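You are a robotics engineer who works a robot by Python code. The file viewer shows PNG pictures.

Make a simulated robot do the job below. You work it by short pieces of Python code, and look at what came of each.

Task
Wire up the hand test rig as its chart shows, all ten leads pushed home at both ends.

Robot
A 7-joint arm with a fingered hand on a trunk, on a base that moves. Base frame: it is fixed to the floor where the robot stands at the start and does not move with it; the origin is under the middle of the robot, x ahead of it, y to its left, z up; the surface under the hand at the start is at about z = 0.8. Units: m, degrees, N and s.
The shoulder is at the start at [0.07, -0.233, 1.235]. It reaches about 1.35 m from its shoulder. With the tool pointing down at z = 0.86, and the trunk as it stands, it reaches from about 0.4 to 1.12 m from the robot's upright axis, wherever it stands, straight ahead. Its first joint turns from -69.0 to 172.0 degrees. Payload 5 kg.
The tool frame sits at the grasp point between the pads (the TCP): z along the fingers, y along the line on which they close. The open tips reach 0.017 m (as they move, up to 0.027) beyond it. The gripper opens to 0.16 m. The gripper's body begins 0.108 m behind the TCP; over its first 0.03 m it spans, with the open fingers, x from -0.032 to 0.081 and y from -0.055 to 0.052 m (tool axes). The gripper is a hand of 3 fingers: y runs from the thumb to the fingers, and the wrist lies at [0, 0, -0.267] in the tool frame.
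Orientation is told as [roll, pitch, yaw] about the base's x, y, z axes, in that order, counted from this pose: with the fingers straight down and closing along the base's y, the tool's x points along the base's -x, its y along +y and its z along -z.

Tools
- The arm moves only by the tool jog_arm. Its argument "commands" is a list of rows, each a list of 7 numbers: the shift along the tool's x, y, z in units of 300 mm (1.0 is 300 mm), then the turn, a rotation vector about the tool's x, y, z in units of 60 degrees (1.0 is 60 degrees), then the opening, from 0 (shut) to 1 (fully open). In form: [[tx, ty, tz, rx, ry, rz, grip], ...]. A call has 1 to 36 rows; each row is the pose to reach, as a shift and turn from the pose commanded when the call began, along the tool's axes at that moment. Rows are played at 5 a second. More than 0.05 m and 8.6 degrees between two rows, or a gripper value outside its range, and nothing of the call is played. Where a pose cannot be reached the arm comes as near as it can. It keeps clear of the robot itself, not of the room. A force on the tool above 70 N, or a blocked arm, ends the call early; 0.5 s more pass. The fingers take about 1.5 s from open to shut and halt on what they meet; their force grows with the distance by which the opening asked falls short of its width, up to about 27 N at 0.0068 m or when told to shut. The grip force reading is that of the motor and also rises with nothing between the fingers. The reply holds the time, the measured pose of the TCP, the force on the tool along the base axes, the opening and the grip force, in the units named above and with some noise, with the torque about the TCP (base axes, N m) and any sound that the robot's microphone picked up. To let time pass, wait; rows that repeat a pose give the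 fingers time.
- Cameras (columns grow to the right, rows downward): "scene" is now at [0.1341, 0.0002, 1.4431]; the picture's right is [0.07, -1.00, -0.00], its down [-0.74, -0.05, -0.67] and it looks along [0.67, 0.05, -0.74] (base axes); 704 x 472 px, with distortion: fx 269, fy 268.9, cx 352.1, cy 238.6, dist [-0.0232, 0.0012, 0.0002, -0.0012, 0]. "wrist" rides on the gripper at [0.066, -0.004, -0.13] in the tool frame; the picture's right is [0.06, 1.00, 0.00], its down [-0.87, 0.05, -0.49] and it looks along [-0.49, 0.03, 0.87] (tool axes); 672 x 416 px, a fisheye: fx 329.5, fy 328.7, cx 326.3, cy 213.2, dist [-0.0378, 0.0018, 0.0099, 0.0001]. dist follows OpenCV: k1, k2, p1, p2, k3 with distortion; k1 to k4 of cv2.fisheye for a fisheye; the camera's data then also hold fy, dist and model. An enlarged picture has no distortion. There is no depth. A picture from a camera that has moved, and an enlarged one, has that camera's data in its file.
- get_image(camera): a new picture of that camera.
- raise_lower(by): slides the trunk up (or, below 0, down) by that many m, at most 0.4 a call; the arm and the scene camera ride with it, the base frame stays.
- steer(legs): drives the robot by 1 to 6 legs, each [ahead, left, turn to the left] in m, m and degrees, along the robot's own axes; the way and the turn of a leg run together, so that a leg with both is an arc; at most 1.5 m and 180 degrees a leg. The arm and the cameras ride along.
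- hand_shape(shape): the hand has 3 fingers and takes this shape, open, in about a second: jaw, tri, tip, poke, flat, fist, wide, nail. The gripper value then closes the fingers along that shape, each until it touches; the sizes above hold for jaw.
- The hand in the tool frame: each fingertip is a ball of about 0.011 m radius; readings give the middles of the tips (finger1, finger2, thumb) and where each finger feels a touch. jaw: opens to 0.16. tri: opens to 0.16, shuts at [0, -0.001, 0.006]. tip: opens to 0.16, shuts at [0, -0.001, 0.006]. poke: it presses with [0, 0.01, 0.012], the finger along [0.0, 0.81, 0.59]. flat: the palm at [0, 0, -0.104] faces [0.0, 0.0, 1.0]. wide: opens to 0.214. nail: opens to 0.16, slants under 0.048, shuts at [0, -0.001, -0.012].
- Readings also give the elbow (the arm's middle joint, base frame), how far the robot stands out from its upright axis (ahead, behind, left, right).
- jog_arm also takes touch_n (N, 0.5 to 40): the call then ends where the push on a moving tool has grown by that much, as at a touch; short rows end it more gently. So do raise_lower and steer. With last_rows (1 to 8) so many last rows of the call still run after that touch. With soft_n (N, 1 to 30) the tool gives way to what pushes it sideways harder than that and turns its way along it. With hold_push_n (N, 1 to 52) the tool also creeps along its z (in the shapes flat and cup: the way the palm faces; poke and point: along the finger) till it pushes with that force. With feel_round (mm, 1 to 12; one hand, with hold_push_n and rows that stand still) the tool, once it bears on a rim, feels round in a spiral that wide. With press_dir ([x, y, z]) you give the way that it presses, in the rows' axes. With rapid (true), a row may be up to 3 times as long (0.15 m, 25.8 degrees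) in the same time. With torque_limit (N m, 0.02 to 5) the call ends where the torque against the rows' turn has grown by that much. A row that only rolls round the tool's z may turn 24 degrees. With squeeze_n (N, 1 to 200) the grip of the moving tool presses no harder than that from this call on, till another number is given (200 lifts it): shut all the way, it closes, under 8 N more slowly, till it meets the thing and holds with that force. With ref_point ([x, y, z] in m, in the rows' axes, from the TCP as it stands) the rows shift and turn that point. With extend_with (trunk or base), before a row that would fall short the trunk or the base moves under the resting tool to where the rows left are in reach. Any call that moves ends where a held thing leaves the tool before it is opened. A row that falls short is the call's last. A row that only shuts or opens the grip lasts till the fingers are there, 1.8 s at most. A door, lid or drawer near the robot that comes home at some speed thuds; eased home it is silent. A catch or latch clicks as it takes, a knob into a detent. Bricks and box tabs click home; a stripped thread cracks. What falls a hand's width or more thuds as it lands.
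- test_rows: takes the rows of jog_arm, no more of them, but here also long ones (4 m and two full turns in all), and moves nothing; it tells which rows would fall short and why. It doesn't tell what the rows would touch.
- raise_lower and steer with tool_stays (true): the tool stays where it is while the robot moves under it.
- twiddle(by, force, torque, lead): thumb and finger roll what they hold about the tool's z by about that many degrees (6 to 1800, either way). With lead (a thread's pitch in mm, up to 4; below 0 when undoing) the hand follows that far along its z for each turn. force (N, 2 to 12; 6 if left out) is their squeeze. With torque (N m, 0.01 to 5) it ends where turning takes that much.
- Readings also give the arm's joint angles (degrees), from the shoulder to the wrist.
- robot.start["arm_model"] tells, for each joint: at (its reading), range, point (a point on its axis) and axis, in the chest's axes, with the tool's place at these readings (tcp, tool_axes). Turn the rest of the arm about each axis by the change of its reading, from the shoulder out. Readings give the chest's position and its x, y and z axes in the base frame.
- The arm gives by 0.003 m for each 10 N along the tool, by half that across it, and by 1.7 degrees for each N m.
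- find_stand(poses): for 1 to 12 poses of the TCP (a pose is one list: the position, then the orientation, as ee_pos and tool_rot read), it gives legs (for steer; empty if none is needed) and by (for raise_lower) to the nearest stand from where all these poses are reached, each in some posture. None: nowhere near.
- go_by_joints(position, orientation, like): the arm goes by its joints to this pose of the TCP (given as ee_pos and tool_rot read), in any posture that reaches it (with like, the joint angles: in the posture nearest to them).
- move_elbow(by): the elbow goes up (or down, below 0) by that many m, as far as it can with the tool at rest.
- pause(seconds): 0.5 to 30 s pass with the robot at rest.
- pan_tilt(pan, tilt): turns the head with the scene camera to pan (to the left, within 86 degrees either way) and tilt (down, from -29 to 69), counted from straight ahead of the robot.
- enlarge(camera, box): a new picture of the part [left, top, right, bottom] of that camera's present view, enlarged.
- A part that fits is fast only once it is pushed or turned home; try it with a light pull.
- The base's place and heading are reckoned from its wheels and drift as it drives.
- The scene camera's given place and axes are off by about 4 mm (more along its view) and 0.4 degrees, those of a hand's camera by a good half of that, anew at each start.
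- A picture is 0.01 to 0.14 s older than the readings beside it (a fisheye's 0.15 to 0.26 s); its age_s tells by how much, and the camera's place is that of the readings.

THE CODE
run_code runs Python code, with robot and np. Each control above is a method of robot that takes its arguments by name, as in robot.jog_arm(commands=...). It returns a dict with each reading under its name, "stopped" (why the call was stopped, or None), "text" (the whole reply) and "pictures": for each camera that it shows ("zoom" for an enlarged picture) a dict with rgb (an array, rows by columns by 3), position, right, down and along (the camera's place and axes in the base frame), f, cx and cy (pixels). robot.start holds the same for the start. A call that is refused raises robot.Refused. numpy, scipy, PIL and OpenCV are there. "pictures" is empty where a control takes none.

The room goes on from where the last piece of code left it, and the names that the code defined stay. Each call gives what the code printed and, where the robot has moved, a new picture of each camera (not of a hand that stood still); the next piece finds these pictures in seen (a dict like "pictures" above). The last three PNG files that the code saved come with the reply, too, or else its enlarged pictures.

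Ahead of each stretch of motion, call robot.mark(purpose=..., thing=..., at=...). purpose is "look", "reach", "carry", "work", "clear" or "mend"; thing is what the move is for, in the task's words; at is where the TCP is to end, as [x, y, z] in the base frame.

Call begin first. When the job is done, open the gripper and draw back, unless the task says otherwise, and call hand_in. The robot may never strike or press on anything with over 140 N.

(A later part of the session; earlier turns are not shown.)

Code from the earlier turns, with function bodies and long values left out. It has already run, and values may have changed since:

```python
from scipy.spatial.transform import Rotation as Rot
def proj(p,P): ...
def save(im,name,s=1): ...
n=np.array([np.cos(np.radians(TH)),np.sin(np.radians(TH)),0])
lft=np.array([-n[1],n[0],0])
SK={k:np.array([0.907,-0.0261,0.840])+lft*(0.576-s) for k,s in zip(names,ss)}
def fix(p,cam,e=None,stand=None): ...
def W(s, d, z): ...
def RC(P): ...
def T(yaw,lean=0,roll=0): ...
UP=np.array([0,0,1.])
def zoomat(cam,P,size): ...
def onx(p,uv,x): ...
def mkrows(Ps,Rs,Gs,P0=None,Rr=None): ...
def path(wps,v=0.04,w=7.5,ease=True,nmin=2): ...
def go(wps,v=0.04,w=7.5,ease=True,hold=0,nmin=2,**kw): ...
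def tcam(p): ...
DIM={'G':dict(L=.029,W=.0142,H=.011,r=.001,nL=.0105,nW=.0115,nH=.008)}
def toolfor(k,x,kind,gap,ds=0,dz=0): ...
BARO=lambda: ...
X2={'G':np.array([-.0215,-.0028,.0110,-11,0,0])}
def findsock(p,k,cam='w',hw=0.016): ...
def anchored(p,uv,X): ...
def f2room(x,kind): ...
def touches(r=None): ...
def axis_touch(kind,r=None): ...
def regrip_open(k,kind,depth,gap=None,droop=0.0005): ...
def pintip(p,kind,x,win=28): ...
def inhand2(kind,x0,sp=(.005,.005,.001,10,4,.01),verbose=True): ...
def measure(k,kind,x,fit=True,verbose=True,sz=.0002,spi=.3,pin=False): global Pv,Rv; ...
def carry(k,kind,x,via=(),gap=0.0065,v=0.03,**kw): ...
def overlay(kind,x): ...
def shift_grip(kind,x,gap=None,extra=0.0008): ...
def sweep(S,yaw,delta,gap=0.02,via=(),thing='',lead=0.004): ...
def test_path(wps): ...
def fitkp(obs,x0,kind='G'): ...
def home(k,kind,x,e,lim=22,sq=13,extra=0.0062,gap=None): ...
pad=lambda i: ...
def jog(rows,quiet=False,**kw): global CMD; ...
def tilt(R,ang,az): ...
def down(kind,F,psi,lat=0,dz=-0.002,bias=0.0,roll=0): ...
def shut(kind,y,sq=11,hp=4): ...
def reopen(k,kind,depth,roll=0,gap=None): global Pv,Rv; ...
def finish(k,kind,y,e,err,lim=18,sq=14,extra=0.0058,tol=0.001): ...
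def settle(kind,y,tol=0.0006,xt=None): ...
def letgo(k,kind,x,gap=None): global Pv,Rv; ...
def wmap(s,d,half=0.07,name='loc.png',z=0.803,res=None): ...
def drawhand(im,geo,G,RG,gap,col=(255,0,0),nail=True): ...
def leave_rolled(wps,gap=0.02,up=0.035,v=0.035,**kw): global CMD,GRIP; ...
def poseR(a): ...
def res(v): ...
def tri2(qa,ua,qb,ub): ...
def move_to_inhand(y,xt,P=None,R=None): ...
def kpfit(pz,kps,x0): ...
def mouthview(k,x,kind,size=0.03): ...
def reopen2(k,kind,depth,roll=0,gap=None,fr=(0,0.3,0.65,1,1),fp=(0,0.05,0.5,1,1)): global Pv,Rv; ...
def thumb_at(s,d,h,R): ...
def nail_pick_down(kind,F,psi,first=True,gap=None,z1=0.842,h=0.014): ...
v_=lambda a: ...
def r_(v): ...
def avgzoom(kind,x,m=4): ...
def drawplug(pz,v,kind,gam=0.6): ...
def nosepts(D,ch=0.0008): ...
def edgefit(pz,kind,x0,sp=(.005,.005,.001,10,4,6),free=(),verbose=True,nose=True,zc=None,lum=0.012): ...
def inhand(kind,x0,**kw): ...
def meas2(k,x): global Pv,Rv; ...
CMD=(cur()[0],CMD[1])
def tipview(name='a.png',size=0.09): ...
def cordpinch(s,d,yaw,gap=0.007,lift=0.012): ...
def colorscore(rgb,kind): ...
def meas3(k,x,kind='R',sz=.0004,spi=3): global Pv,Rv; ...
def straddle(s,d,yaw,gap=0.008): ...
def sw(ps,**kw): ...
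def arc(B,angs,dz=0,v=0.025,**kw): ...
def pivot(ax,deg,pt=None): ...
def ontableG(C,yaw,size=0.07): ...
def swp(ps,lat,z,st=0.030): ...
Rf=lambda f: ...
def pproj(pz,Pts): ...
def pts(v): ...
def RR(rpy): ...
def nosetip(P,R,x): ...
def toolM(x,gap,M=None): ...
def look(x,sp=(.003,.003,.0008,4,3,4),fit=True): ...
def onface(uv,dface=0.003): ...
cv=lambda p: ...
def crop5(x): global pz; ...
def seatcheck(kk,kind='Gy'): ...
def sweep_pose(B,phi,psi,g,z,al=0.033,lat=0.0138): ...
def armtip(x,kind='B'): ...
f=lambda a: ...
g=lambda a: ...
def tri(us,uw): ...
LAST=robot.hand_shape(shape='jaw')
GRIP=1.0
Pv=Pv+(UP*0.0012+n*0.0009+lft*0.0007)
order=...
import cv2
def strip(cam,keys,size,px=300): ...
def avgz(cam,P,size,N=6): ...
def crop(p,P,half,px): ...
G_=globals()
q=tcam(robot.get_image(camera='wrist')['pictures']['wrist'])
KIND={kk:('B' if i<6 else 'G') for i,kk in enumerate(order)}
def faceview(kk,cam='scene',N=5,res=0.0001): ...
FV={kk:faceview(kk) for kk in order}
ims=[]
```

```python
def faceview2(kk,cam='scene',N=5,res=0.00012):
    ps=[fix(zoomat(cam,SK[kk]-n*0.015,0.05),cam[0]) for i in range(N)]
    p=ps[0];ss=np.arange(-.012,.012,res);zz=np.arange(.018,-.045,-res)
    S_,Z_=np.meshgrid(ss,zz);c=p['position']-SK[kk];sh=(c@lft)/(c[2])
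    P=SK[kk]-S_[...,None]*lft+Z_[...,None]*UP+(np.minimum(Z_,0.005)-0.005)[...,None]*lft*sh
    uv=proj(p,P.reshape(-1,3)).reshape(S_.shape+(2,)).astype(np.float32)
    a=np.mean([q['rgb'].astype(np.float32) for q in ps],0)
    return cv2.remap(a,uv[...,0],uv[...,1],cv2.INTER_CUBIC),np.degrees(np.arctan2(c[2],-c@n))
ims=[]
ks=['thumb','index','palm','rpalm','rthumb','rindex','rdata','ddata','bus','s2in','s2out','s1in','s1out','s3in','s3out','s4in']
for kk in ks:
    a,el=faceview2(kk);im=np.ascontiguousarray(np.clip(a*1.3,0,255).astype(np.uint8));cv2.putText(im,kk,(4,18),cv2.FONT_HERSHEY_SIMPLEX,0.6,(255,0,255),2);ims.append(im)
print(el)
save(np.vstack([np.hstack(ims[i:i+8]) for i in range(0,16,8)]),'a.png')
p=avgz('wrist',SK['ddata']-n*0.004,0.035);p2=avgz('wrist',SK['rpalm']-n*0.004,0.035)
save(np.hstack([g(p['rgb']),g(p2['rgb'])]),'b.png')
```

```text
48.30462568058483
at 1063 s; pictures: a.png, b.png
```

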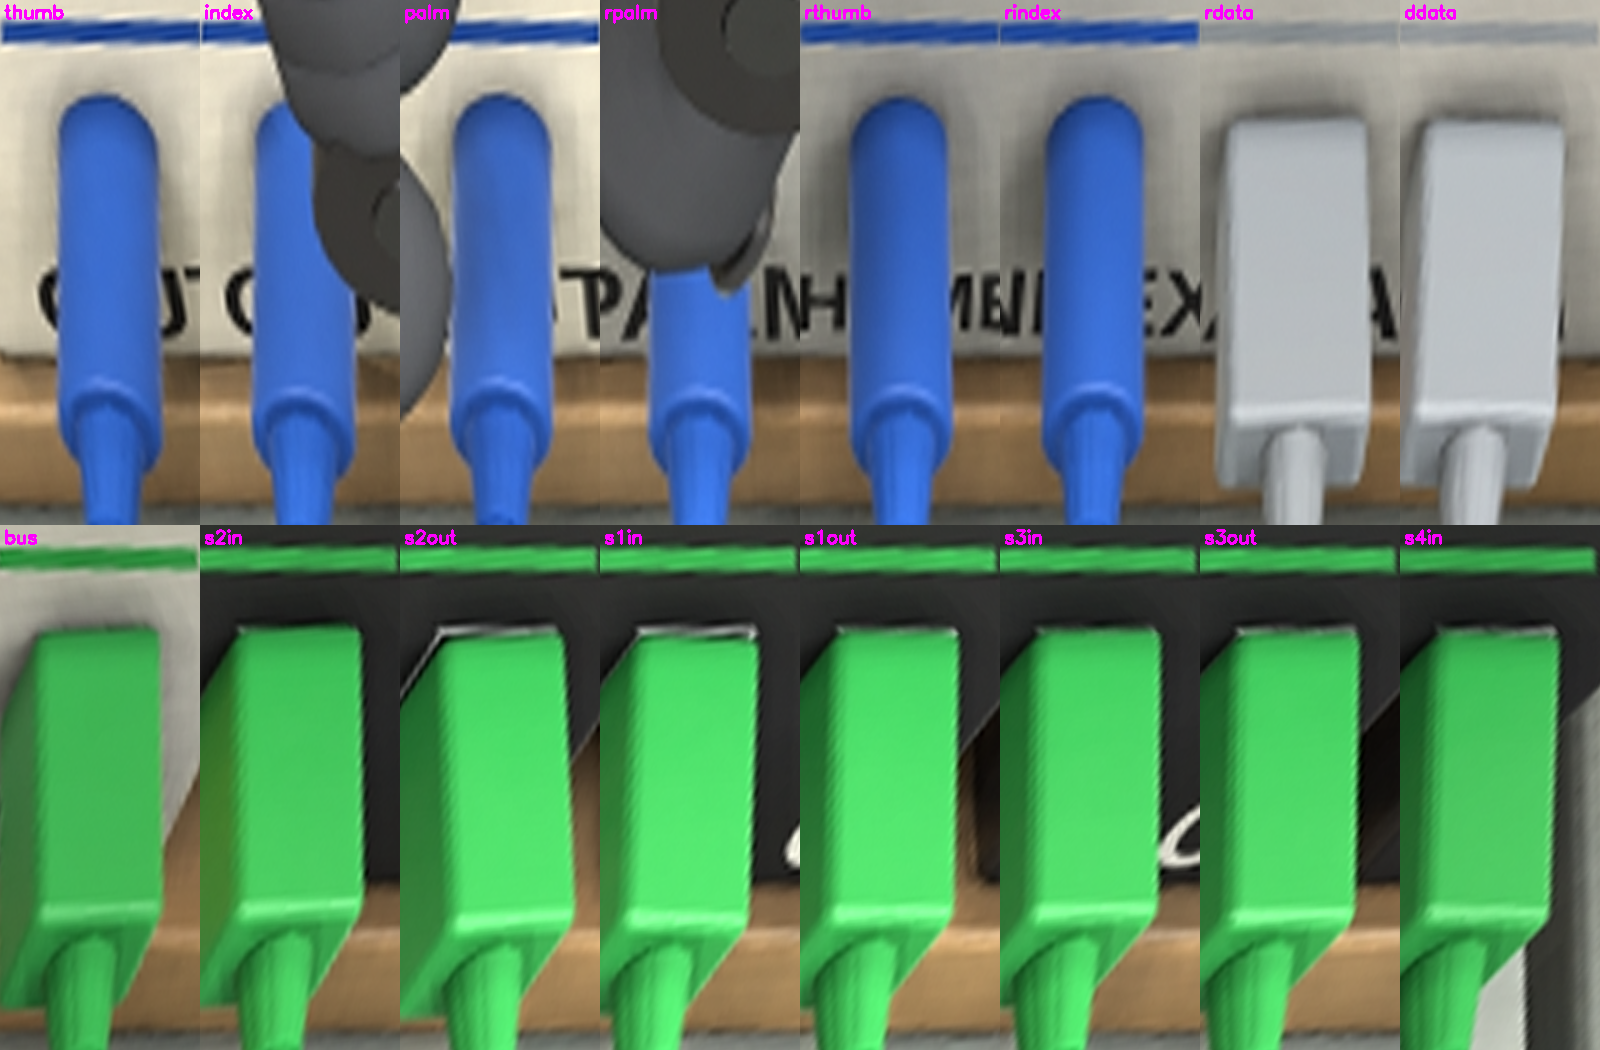

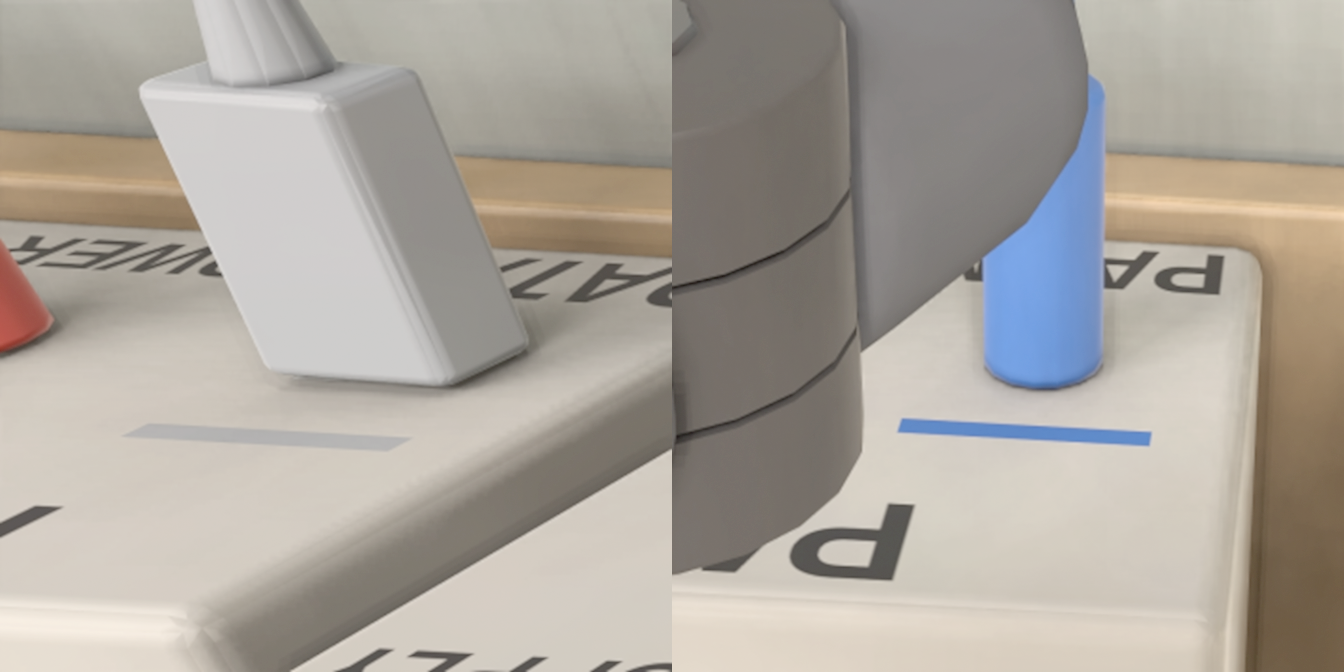

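```python
ims=[]
for kk in ['palm','rpalm','supply','ddata','power','stop']:
    ps=[fix(zoomat('wrist',SK[kk],0.045),'w') for i in range(4)];p=ps[0];res=0.0001
    ss=np.arange(-.02,.02,res);zz=np.arange(.024,-.016,-res);S_,Z_=np.meshgrid(ss,zz);P=SK[kk]-S_[...,None]*lft+Z_[...,None]*UP
    uv=proj(p,P.reshape(-1,3)).reshape(S_.shape+(2,)).astype(np.float32);a=cv2.remap(np.mean([q['rgb'].astype(np.float32) for q in ps],0),uv[...,0],uv[...,1],cv2.INTER_CUBIC)
    c=p['position']-SK[kk];print(kk,'tan el',round(c[2]/(-c@n),2),'tan az',round((c@lft)/(-c@n),2))
    im=np.ascontiguousarray(g(np.clip(a,0,255)));cv2.putText(im,kk,(4,18),cv2.FONT_HERSHEY_SIMPLEX,0.6,(255,0,255),2);ims.append(im)
save(np.vstack([np.hstack(ims[i:i+3]) for i in range(0,6,3)]),'a.png')
```

```text
palm tan el 1.6 tan az -0.18
rpalm tan el 1.6 tan az 0.23
supply tan el 1.6 tan az 1.56
ddata tan el 1.6 tan az 1.97
power tan el 1.6 tan az 2.28
stop tan el 1.6 tan az 2.59
at 1063 s; pictures: a.png
```

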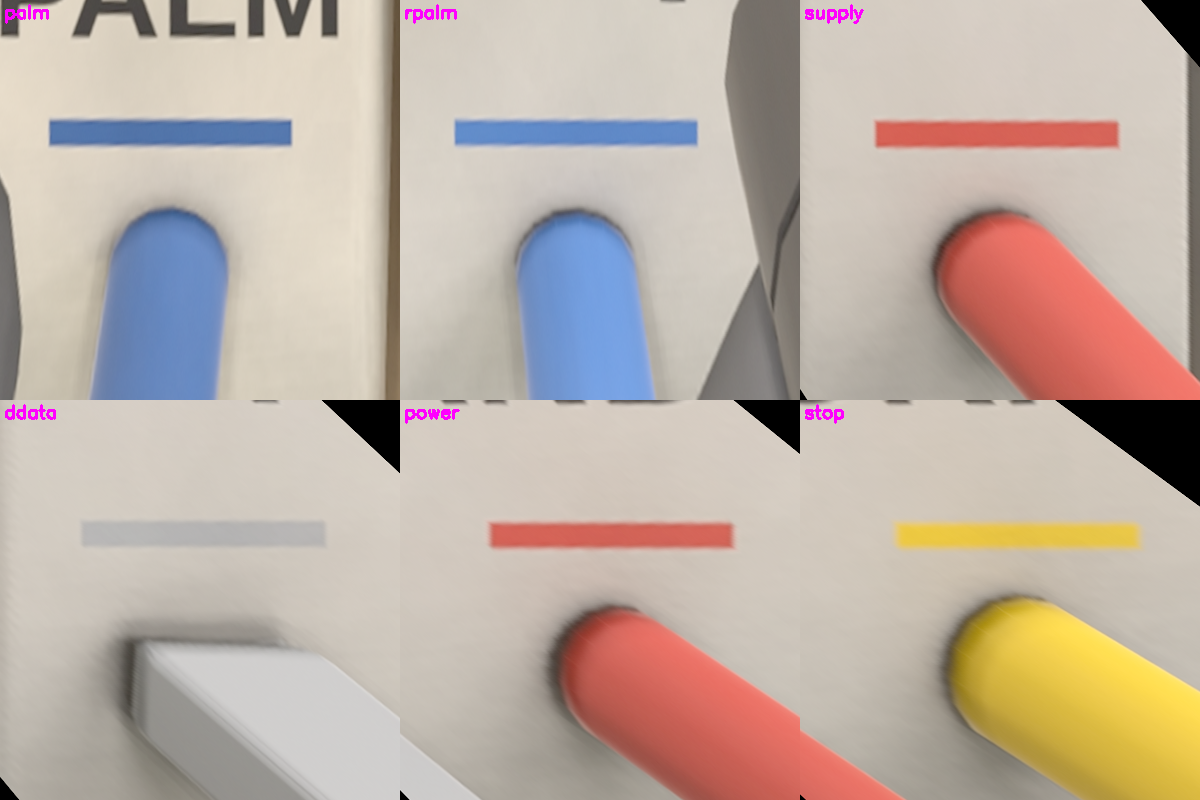

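```python
from scipy import ndimage as ndi
for kk in ['thumb','index','palm','rthumb','rindex']:
    a,p=faceview(kk,N=8);b=(a[...,2]-a[...,0])/(a.sum(2)+30)
    col=b[30:90,60:100].mean(1);w=np.clip(col-np.median(np.r_[col[:8],col[-8:]]),0,None);zb=30+(w*np.arange(60)).sum()/w.sum()
    row=b[int(zb)-4:int(zb)+5].mean(0);i=np.argmax(row>0.5*(row[60:100].mean()+row[5:25].mean()));
    out=[]
    for an in (100,110,120,130,145,160,180):
        c=np.array([i+118,zb+133]);t=np.arange(30,85,.25);pts=c[None]+t[:,None]*np.array([np.cos(np.radians(an)),-np.sin(np.radians(an))])
        v=ndi.map_coordinates(b,[pts[:,1],pts[:,0]],order=1);th=(v[:20].mean()+v[-20:].mean())/2;out.append(t[np.argmax(v<th)])
    print(kk,round(zb,1),i,np.round(out,1))
```

```text
thumb 58.1 42 [56.2 56.2 55.8 55.5 55.8 56.  58.5]
index 58.2 42 [38.5 52.  52.8 53.2 54.5 55.8 58.2]
palm 55.1 1 [35.5 34.8 34.  31.8 30.  77.8 30. ]
rthumb 59.0 40 [53.8 53.2 53.5 52.8 53.5 53.2 55. ]
rindex 58.7 40 [56.  56.8 56.  56.8 56.8 56.8 57.2]
at 1063 s; pictures: 5640_zoom.png, 5642_zoom.png, 5644_zoom.png
```

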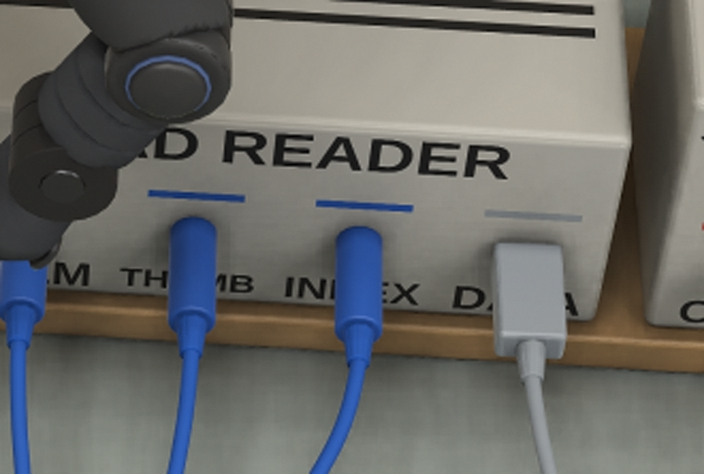

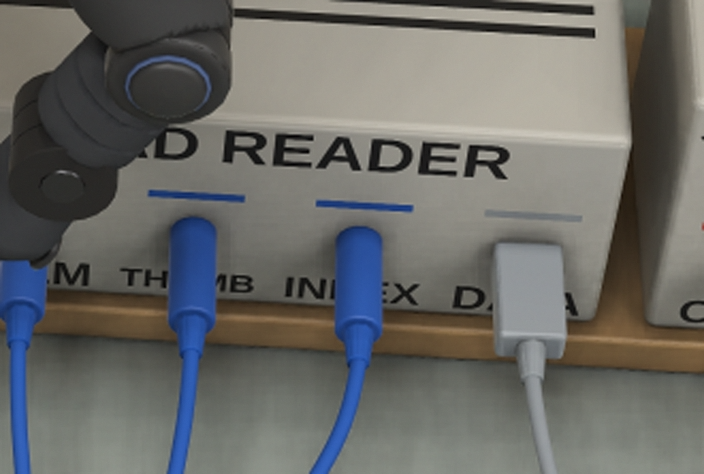

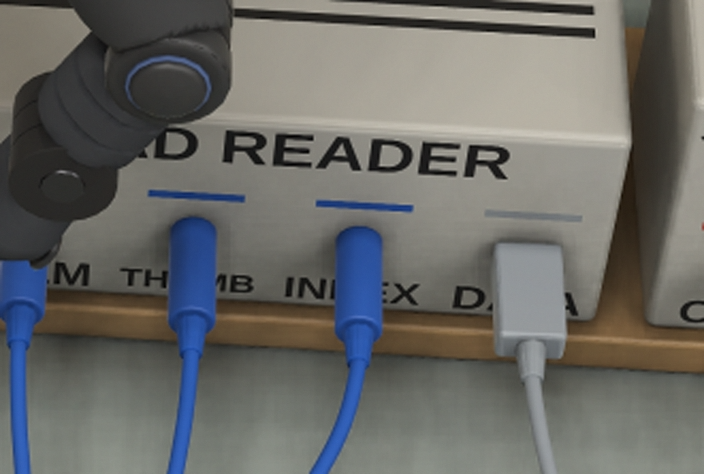

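```python
k='s2out';XP=np.array([-0.0237,-0.0012,0.0095,-8.5,0,0])
Pt,Rt=toolfor(k,XP,'G',-DIM['G']['nL']+0.001)
print(RC(Pt))
wps=[(W(0.58,0.06,0.93),Rt,0.018,0.045),(Pt+UP*0.045-n*0.008,Rt,0.016,0.03),(Pt+UP*0.024-n*0.001,Rt,0.016,0.012)]
rows=path(wps,0.045,7.5,True,2);print(len(rows))
print(robot.test_rows(commands=rows)['text'])
```

```text
[0.6731 0.0246 0.8484]
20
every row is in reach
fingertips at the last pose, as now bent (base frame): [[0.891, -0.111, 0.864], [0.918, -0.098, 0.864], [0.931, -0.16, 0.865]]
at 1063 s; pictures: scene, wrist
```

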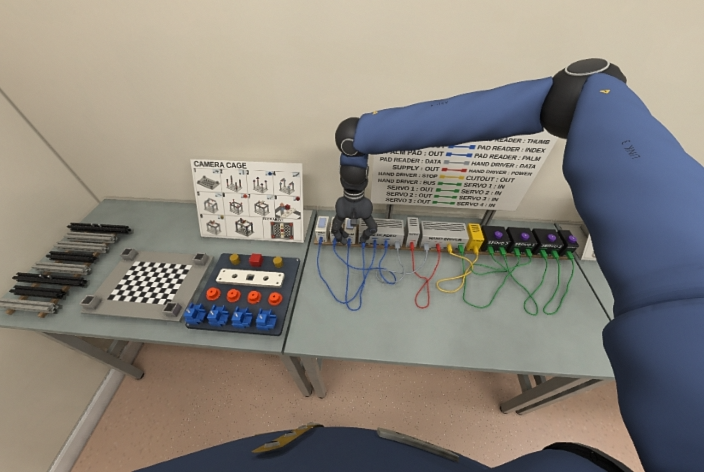

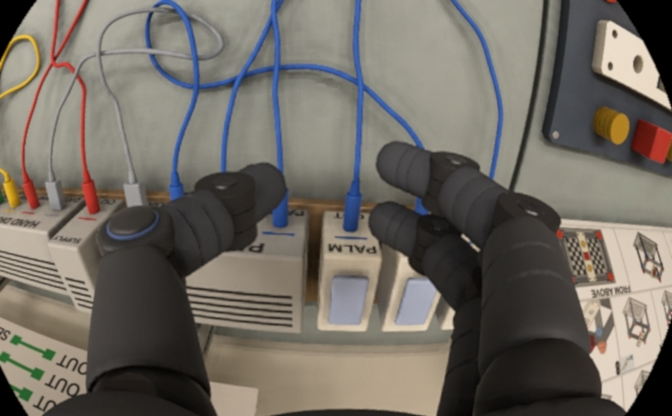

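```python
XP=np.array([-0.0258,-0.0015,0.0095,-8.5,0,0])
Pt,Rt=toolfor(k,XP,'G',-DIM['G']['nL']+0.001)
robot.mark(purpose='reach',thing='green plug in SERVO 2 OUT, standing 1 mm proud',at=list(map(float,Pt)))
wps=[(W(0.58,0.06,0.93),Rt,0.018,0.045),(Pt+UP*0.047-n*0.010,Rt,0.016,0.03),(Pt+UP*0.026-n*0.003,Rt,0.016,0.012)]
r=go(wps,v=0.045,hold=3)
y,e=meas3(k,XP+[-0.003,0,0.026,0,0,0],'G',sz=.003,spi=2);print(RC(Pv))
```

```text
t 1067.3 rig [0.6744 0.0259 0.8714] rpy [0.0, 0.5, 25.8] F(s,-d,z) [-0.8  0.   0. ] T [0.02, -0.04, 0.01] gap 0.0178 gf 0.1 q [100, 53, -124, 89, -64, 6, 27] stop None
    mean force: [-0.04, -0.07, -0.22]
    fingertips: [[0.015, 0.0199, 0.0071], [-0.0156, 0.0186, 0.007], [0.0005, -0.0201, 0.0047]]
    joints allow a turn about the tool's z of: [150.0, -200.0]
    meas-cmd mm (s,d,z) [ 1.3 -3.9 -3. ] rot [-0.22  0.45 -0.  ]
  seen bar:s2out bar:s1out bar:s3in bar:s3out bar:stop | shift [-1.5  0.6  0.1] res 7.4
fit F mm [-25.87   1.48  32.96] ypr [-6.1 -1.8  0. ] sd [0.22 0.07 0.44 0.24 1.49 0.01] n 244 med px 0.94 {}
nose tip off socket (s,gap,z) mm [ -1.83 -10.47   0.59] plug ypr [ 2.3 -1.2 -0.5] | body gap if level with socket 0.43
[0.6743 0.0257 0.8725]
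at 1067 s; pictures: scene, wrist, a.png
```

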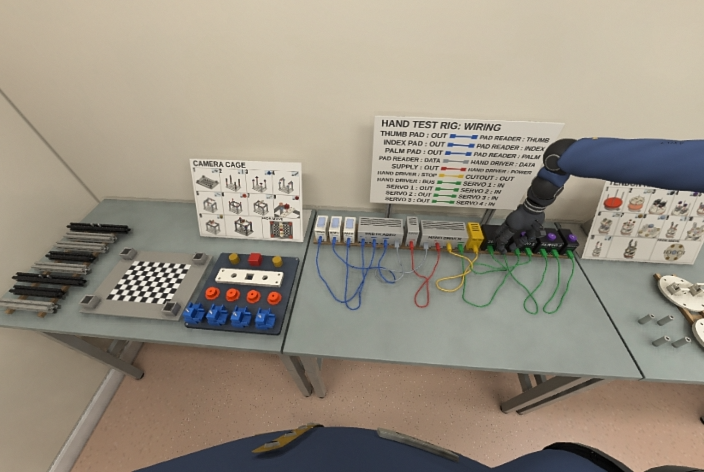

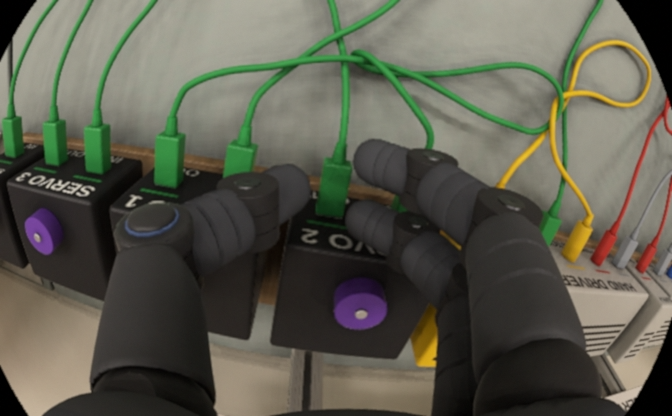

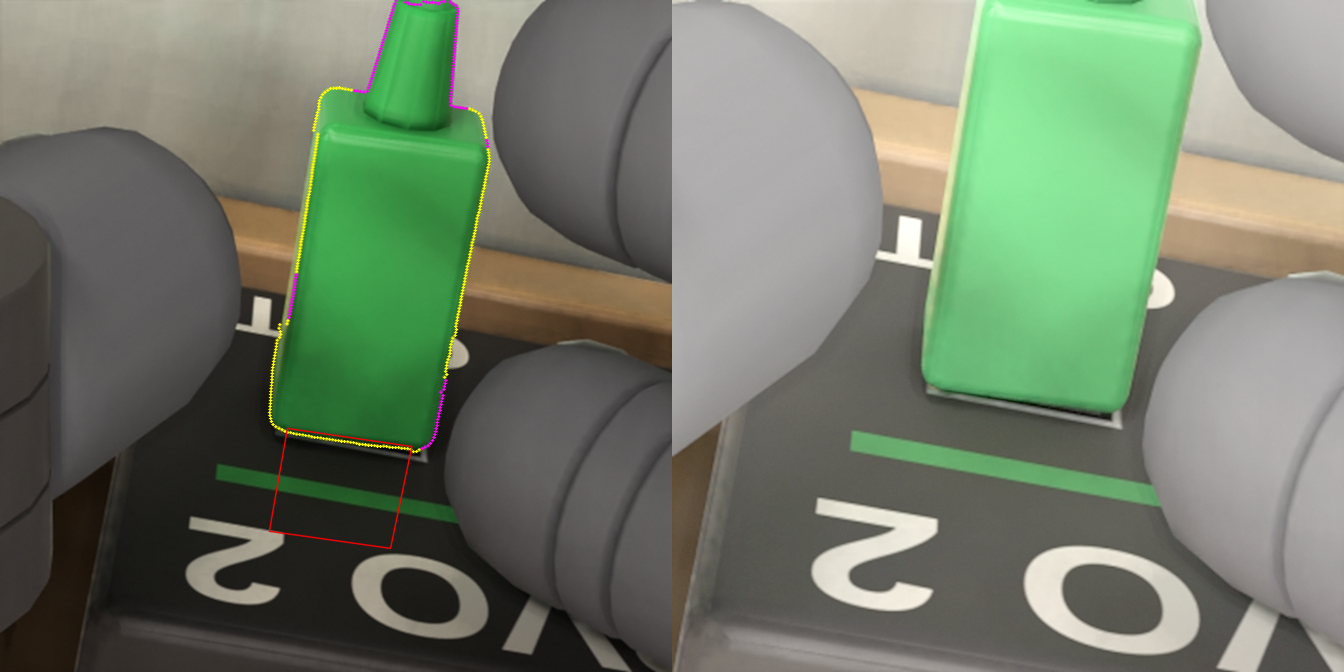

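```python
P0,Rr=CMD
dv=Rr@np.array([0.0,0.0033,0.0])
wps=[(P0+dv-UP*0.008,Rr,None,0.006),(P0+dv-UP*0.0237,Rr,None,0.005)]
r=go(wps,v=0.005,ease=False,hold=3,touch_n=3)
y,e=meas3(k,np.array([-0.0258,-0.0018,0.0093,-6.1,-1,0]),'G',sz=.002,spi=2);print(RC(Pv))
```

```text
t 1069.2 rig [0.6711 0.0268 0.8502] rpy [0.0, 0.5, 25.8] F(s,-d,z) [ 1.6 -0.2  0.4] T [0.02, 0.0, 0.0] gap 0.0181 gf 0.1 q [98, 52, -124, 88, -62, 5, 28] stop stopped in row 7: the force on the tool changed by as much as was asked; the commanded pose now lies on the row's line, as far along as the tool got
    mean force: [-0.09, -0.81, 2.86]
    fingertips: [[0.015, 0.0199, 0.0071], [-0.015, 0.0176, 0.0061], [0.0005, -0.0201, 0.0047]]
    touch: [-, [-0.0168, 0.0336, 0.0044], -]
    joints allow a turn about the tool's z of: [150.0, -200.0]
    stopped in row 7: the force on the tool changed by as much as was asked; the commanded pose now lies on the row's line, as far along as the tool got
    meas-cmd mm (s,d,z) [ 1.3 -3.4 -0.1] rot [-0.22  0.45 -0.  ]
  seen bar:s2out bar:s3in bar:stop | shift [0.3 0.1 0.4] res 0.6
fit F mm [-25.86  -2.38  11.22] ypr [-5.7 -2.7  0. ] sd [0.15 0.04 0.27 0.15 1.11 0.01] n 267 med px 0.60 {}
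nose tip off socket (s,gap,z) mm [ -0.58 -10.72   0.54] plug ypr [ 2.9 -2.3  0. ] | body gap if level with socket 0.30
[0.6722 0.0262 0.8504]
at 1069 s; pictures: scene, wrist, a.png
```

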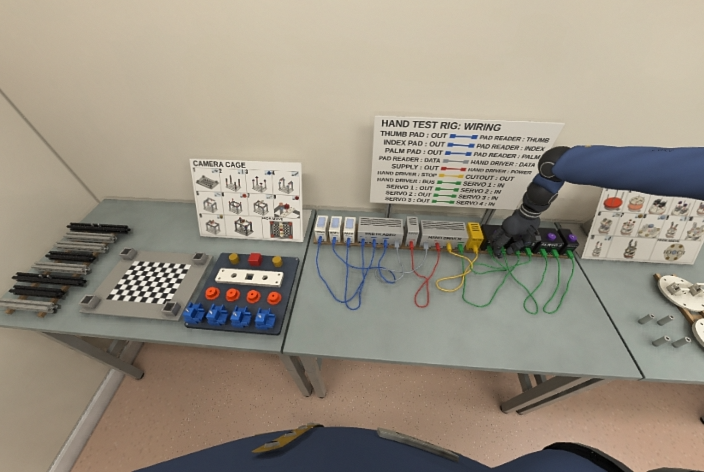

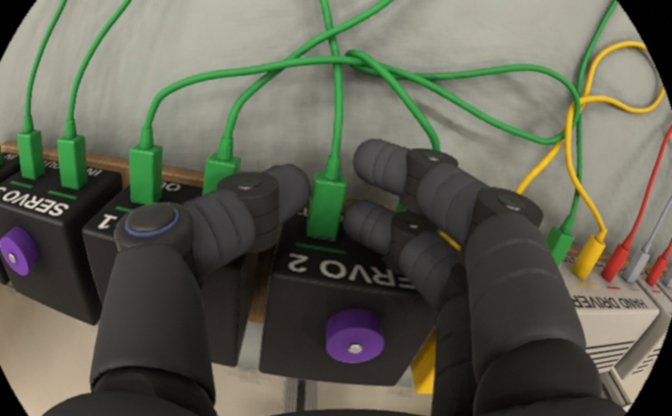

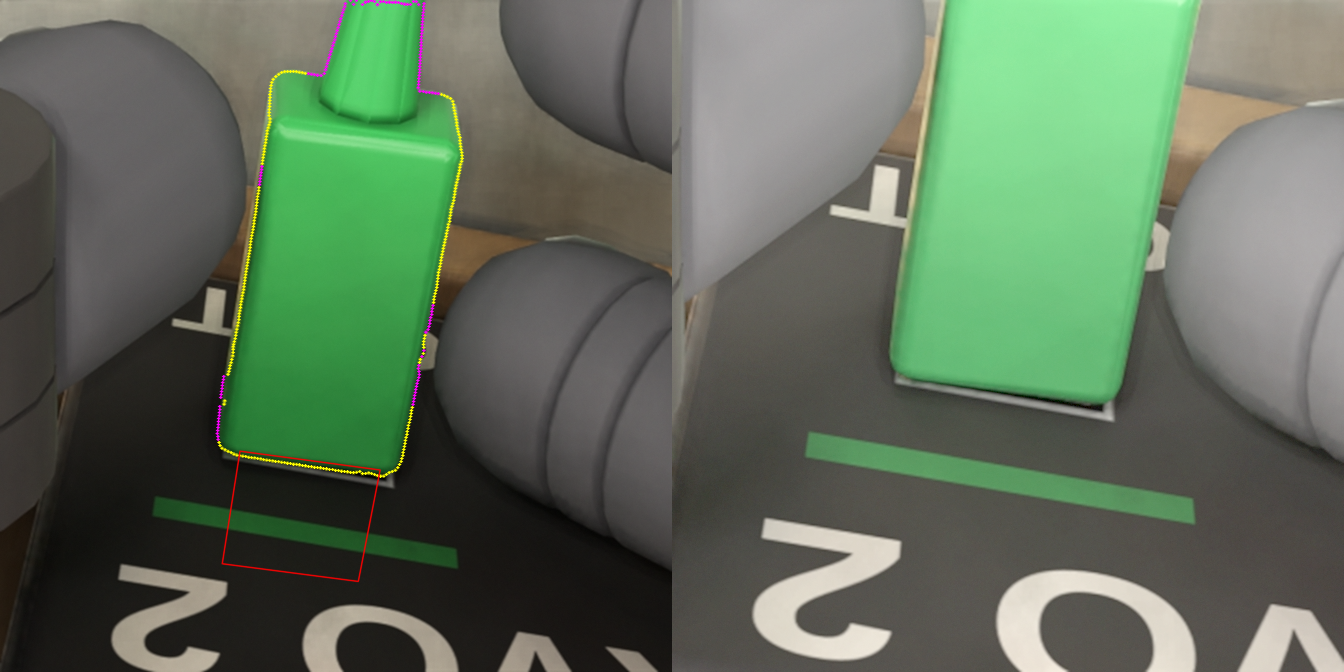

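```python
P0,Rr=CMD
robot.mark(purpose='work',thing='green plug home into SERVO 2 OUT',at=list(map(float,Pv+n*0.001)))
Pc=P0+Rr@np.array([0,-0.0009,0.0012])
r=jog(mkrows([Pc]*3,[Rr]*3,[0]*3),squeeze_n=14)
y,e=meas3(k,np.array([-0.0258,-0.0015,0.0097,-7.5,-1,0]),'G',sz=.002,spi=2);print(RC(Pv))
```

```text
t 1070.3 rig [0.6708 0.0266 0.8498] rpy [0.0, 0.5, 25.9] F(s,-d,z) [-0.5 -0.4  0.1] T [0.03, 0.01, 0.0] gap 0.0089 gf 14.1 q [98, 52, -124, 88, -62, 5, 27] stop None
    mean force: [-0.81, 0.46, 0.28]
    fingertips: [[0.0154, 0.0117, 0.0056], [-0.0153, 0.0144, 0.0071], [0.0002, -0.0156, 0.0039]]
    touch: [[0.0149, 0.0042, 0.0083], [-0.0141, 0.0068, 0.0065], [-0.0011, -0.0065, 0.0043]]
    joints allow a turn about the tool's z of: [150.0, -200.0]
    meas-cmd mm (s,d,z) [ 0.1 -3.5  0.7] rot [-0.22  0.45  0.1 ]
  seen bar:s2out bar:s3in bar:stop bar:power | shift [ 1.5 -1.4 -0.3] res 0.6
fit F mm [-25.31  -2.12   9.58] ypr [-5.5 -0.1 -0. ] sd [0.28 0.07 0.34 0.23 1.21 0.01] n 147 med px 0.68 {}
nose tip off socket (s,gap,z) mm [  0.01 -10.12   0.63] plug ypr [ 3.2  0.4 -0. ] | body gap if level with socket 0.52
[0.6731 0.0262 0.8494]
at 1070 s; pictures: scene, wrist, a.png
```

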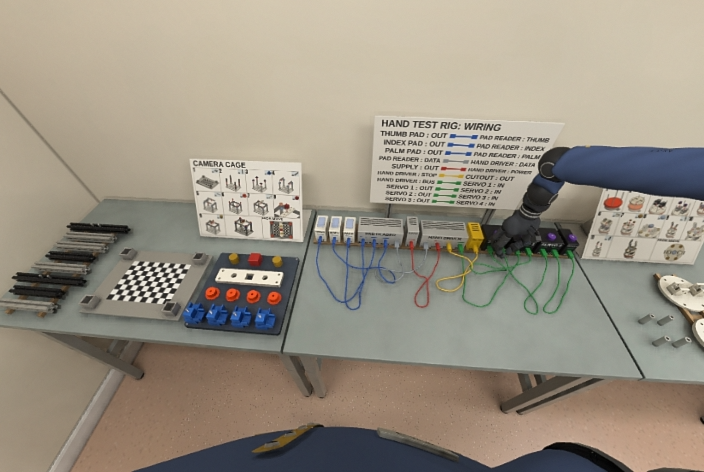

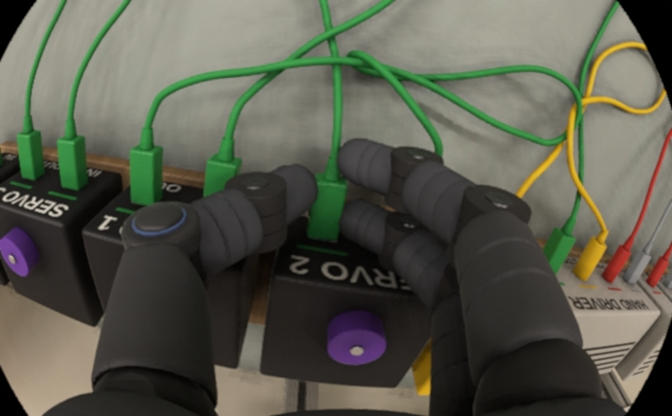

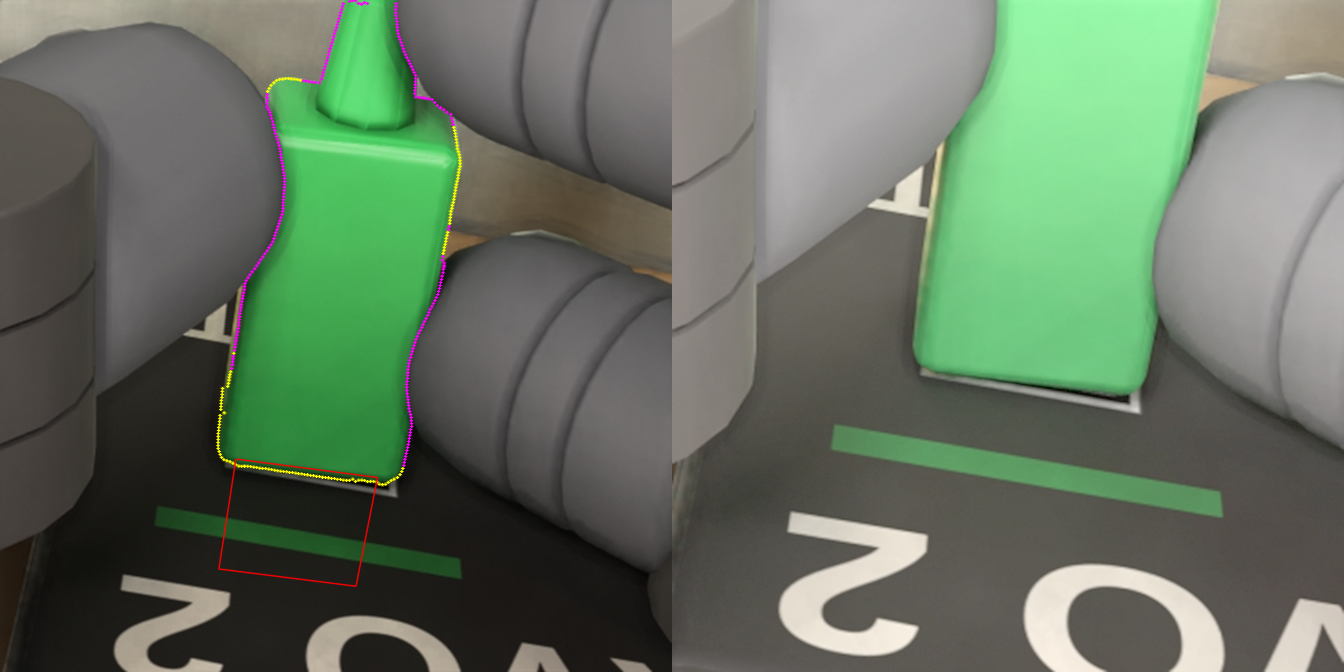

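```python
P0,Rr=CMD
r=go([(P0+n*0.008,Rr,None)],v=0.002,ease=False,touch_n=15,hold=2)
y,e=meas3(k,y,'G',sz=.001,spi=2);print(RC(Pv))
```

```text
t 1072.0 rig [0.6713 0.0258 0.8499] rpy [0.3, 1.1, 25.8] F(s,-d,z) [ 0.8 -2.8  0.5] T [0.02, 0.02, -0.04] gap 0.0088 gf 14.4 q [98, 52, -124, 87, -63, 6, 27] stop stopped in row 6: the force on the tool changed by as much as was asked; the commanded pose now lies on the row's line, as far along as the tool got
    fingertips: [[0.0154, 0.0117, 0.0056], [-0.0149, 0.015, 0.0058], [0.0002, -0.0156, 0.0039]]
    touch: [[0.0151, 0.0048, 0.0086], [-0.0139, 0.0072, 0.0058], [-0.0009, -0.0079, 0.0047]]
    joints allow a turn about the tool's z of: [150.0, -200.0]
    stopped in row 6: the force on the tool changed by as much as was asked; the commanded pose now lies on the row's line, as far along as the tool got
    meas-cmd mm (s,d,z) [0.6 0.  0.8] rot [-0.21  1.12 -0.01]
  seen bar:s2out bar:s3in bar:stop | shift [ 1.9 -0.2  0.1] res 0.4
fit F mm [-24.24  -2.19   8.92] ypr [-6.5  1.5 -0. ] sd [0.3  0.06 0.35 0.25 1.16 0.01] n 146 med px 0.89 {}
nose tip off socket (s,gap,z) mm [  0.13 -10.23   0.31] plug ypr [2.  2.7 0.1] | body gap if level with socket 0.35
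[0.6727 0.025  0.8491]
at 1072 s; pictures: scene, wrist, a.png
```

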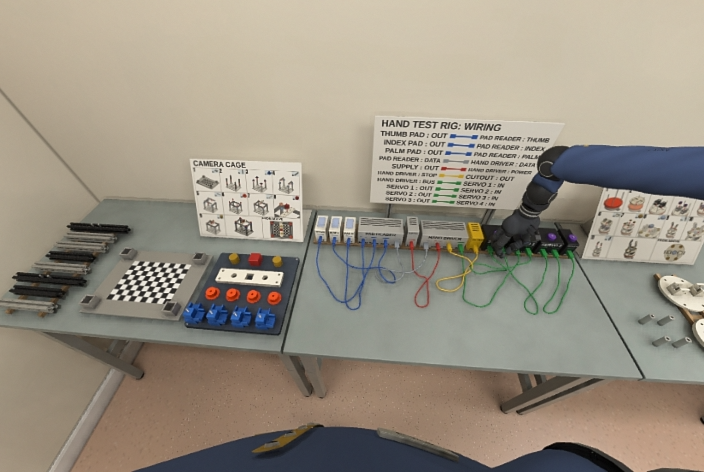

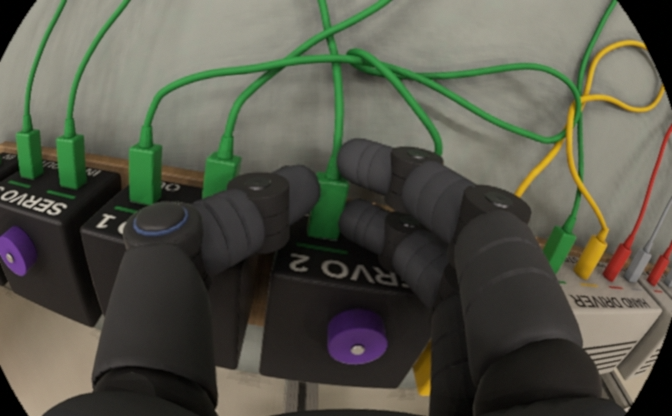

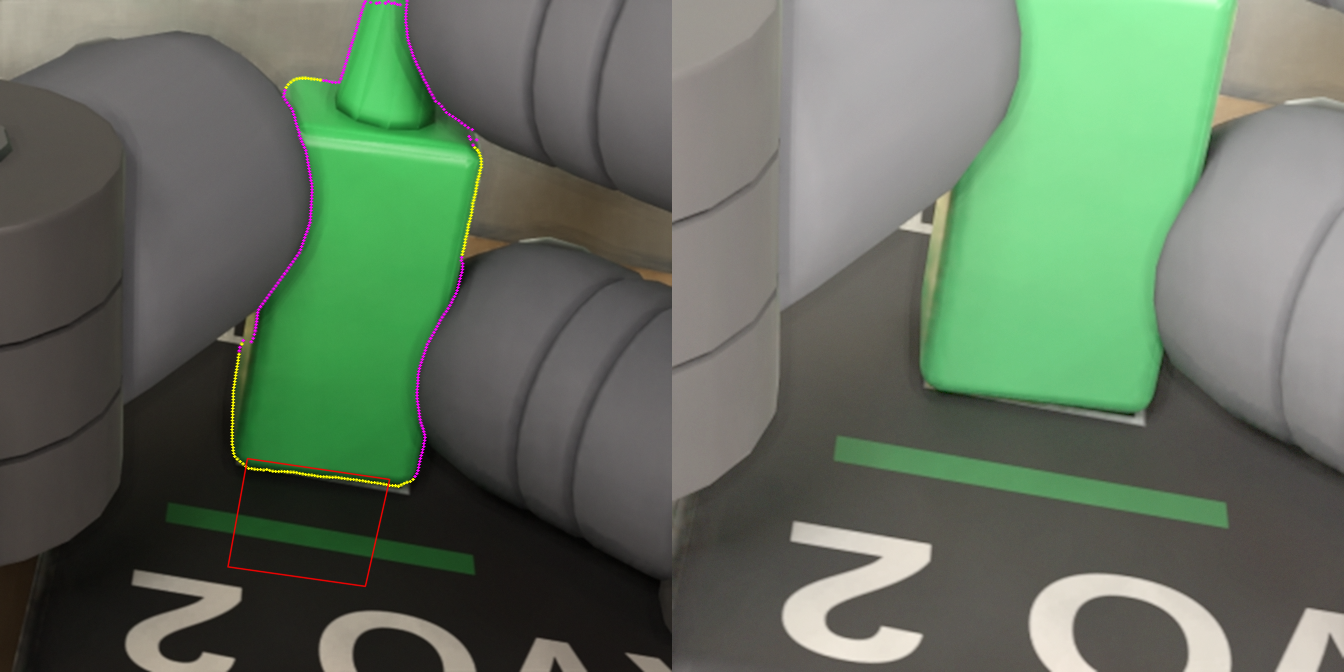

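```python
P0,Rr=CMD
Pn=W(0.7265,0.033,0.880)
robot.mark(purpose='clear',thing='green plug in SERVO 2 OUT',at=list(map(float,Pn)))
Pa=P0-n*0.0008
rows=mkrows([Pa],[Rr],[0.0128/.16])
C0,G0=CMD,GRIP
Ps=[Pa,Pa+UP*0.003,Pa+UP*0.008-n*0.0005,Pa+UP*0.015-n*0.002,Pa+UP*0.024-n*0.005-lft*0.003,Pa+UP*0.031-n*0.008-lft*0.014,Pa+UP*0.033-n*0.009-lft*0.031,Pa+UP*0.032-n*0.008-lft*0.047,Pn,Pn,Pn,Pn]
Gs=np.array([.0128,.0128,.0128,.0128,.016,.016,.016,.016,.016,.016,.016,.016])/.16
r=jog(mkrows(Ps,[Rr]*len(Ps),Gs))
k='s1in'
y,e=meas3(k,np.array([-0.031,0,0.040,-8.5,0,0]),'G',sz=.003,spi=2);print(RC(Pv))
```

```text
t 1074.7 rig [0.7264 0.0326 0.8811] rpy [0.2, 1.0, 25.7] F(s,-d,z) [ 0.1 -0.3  0.7] T [-0.01, -0.01, 0.0] gap 0.0169 gf 0.0 q [101, 56, -125, 86, -65, 8, 22] stop None
    mean force: [0.03, -0.24, -0.24]
    fingertips: [[0.0145, 0.0176, 0.0061], [-0.015, 0.0182, 0.0062], [0.0006, -0.02, 0.0044]]
    joints allow a turn about the tool's z of: [150.0, -200.0]
    meas-cmd mm (s,d,z) [-0.1 -0.4  1.1] rot [-0.25  0.99 -0.1 ]
  seen bar:s1in bar:s3in bar:s3out bar:s4in | shift [1.3 0.6 0. ] res 0.6
fit F mm [-30.66  -0.95  40.13] ypr [-10.6   0.8  -0. ] sd [0.19 0.05 0.34 0.18 1.02 0.01] n 255 med px 0.42 {}
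nose tip off socket (s,gap,z) mm [ 0.31 -9.7   0.86] plug ypr [-2.2  1.8 -0.1] | body gap if level with socket 0.74
[0.7281 0.0311 0.8807]
at 1075 s; pictures: scene, wrist, a.png
```

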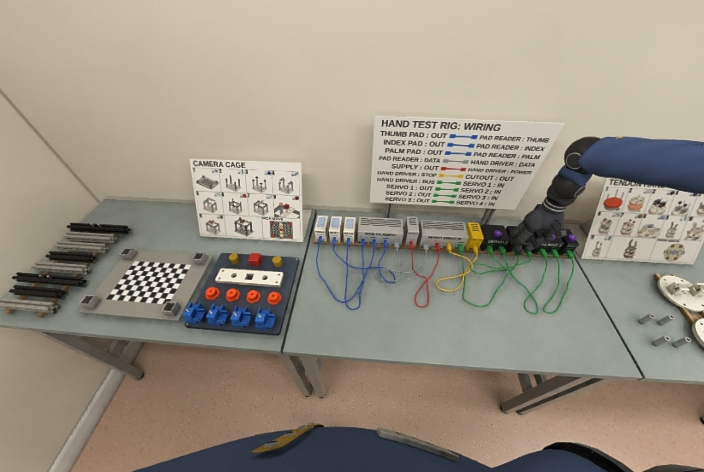

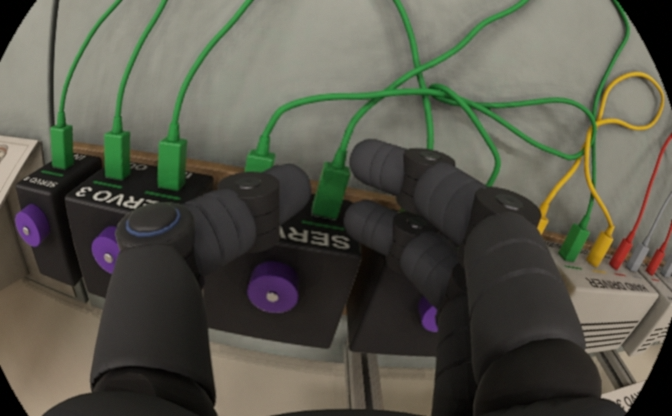

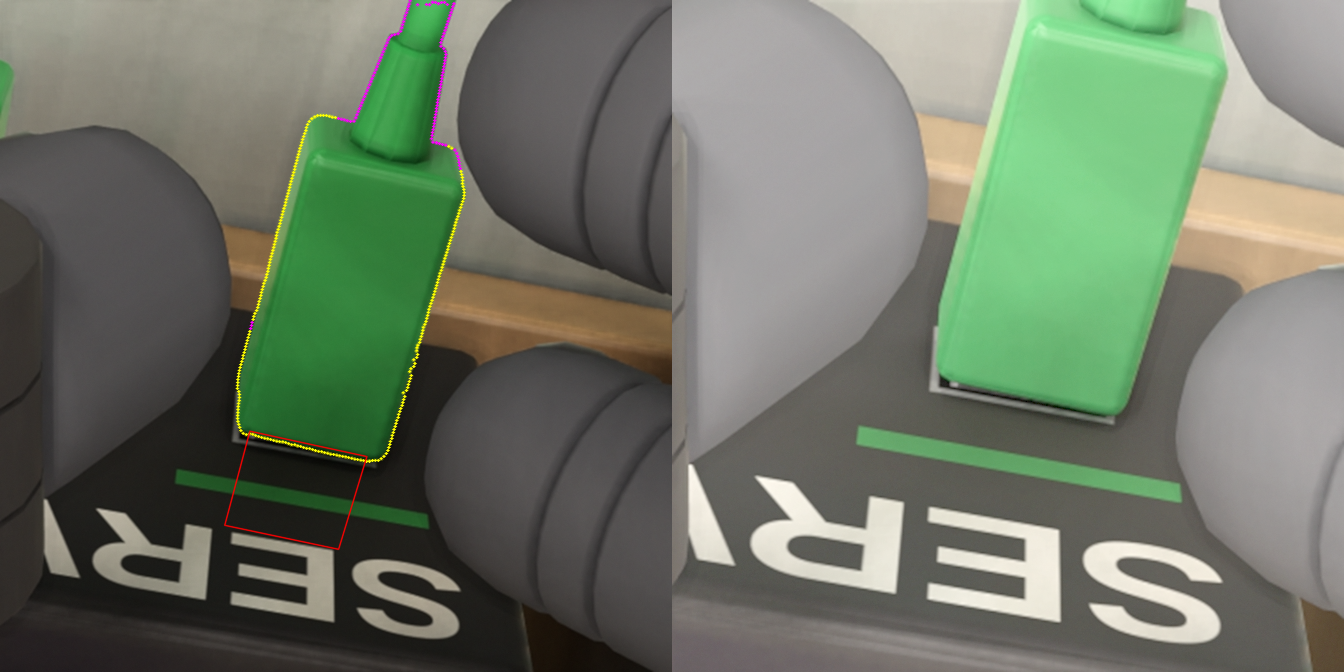

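```python
P0,Rr=CMD
dv=Rr@np.array([-0.0044,0.0022,0.0]);dv[2]=0
robot.mark(purpose='reach',thing='green plug in SERVO 1 IN, standing 1 mm proud',at=list(map(float,Pv+dv-UP*0.031)))
wps=[(P0+dv-UP*0.014,Rr,0.0128,0.008),(P0+dv-UP*0.0312,Rr,0.0128,0.005)]
r=go(wps,v=0.005,ease=False,hold=3,touch_n=3)
y,e=meas3(k,np.array([-0.026,-0.003,0.0095,-10.6,0,0]),'G',sz=.002,spi=2);print(RC(Pv))
```

```text
t 1076.8 rig [0.7233 0.0279 0.8479] rpy [0.1, 1.0, 25.7] F(s,-d,z) [-0.3 -0.4 -0.8] T [0.0, -0.04, 0.02] gap 0.0133 gf 0.0 q [98, 55, -124, 84, -63, 7, 22] stop None
    mean force: [-0.33, 0.0, 0.35]
    fingertips: [[0.0146, 0.0167, 0.0059], [-0.0152, 0.0166, 0.0059], [0.0004, -0.0177, 0.0052]]
    joints allow a turn about the tool's z of: [150.0, -200.0]
    meas-cmd mm (s,d,z) [-0.3 -1.1 -0.9] rot [-0.34  0.94 -0.1 ]
  seen bar:s1in bar:s3out bar:stop | shift [ 1.4  0.9 -0.3] res 0.3
fit F mm [-26.24  -3.19   8.87] ypr [-10.6   0.3  -0. ] sd [0.24 0.05 0.3  0.2  0.96 0.01] n 187 med px 0.98 {}
nose tip off socket (s,gap,z) mm [ 0.27 -9.72  0.66] plug ypr [-2.   1.3 -0. ] | body gap if level with socket 0.79
[0.7253 0.0276 0.8491]
at 1077 s; pictures: scene, wrist, a.png
```

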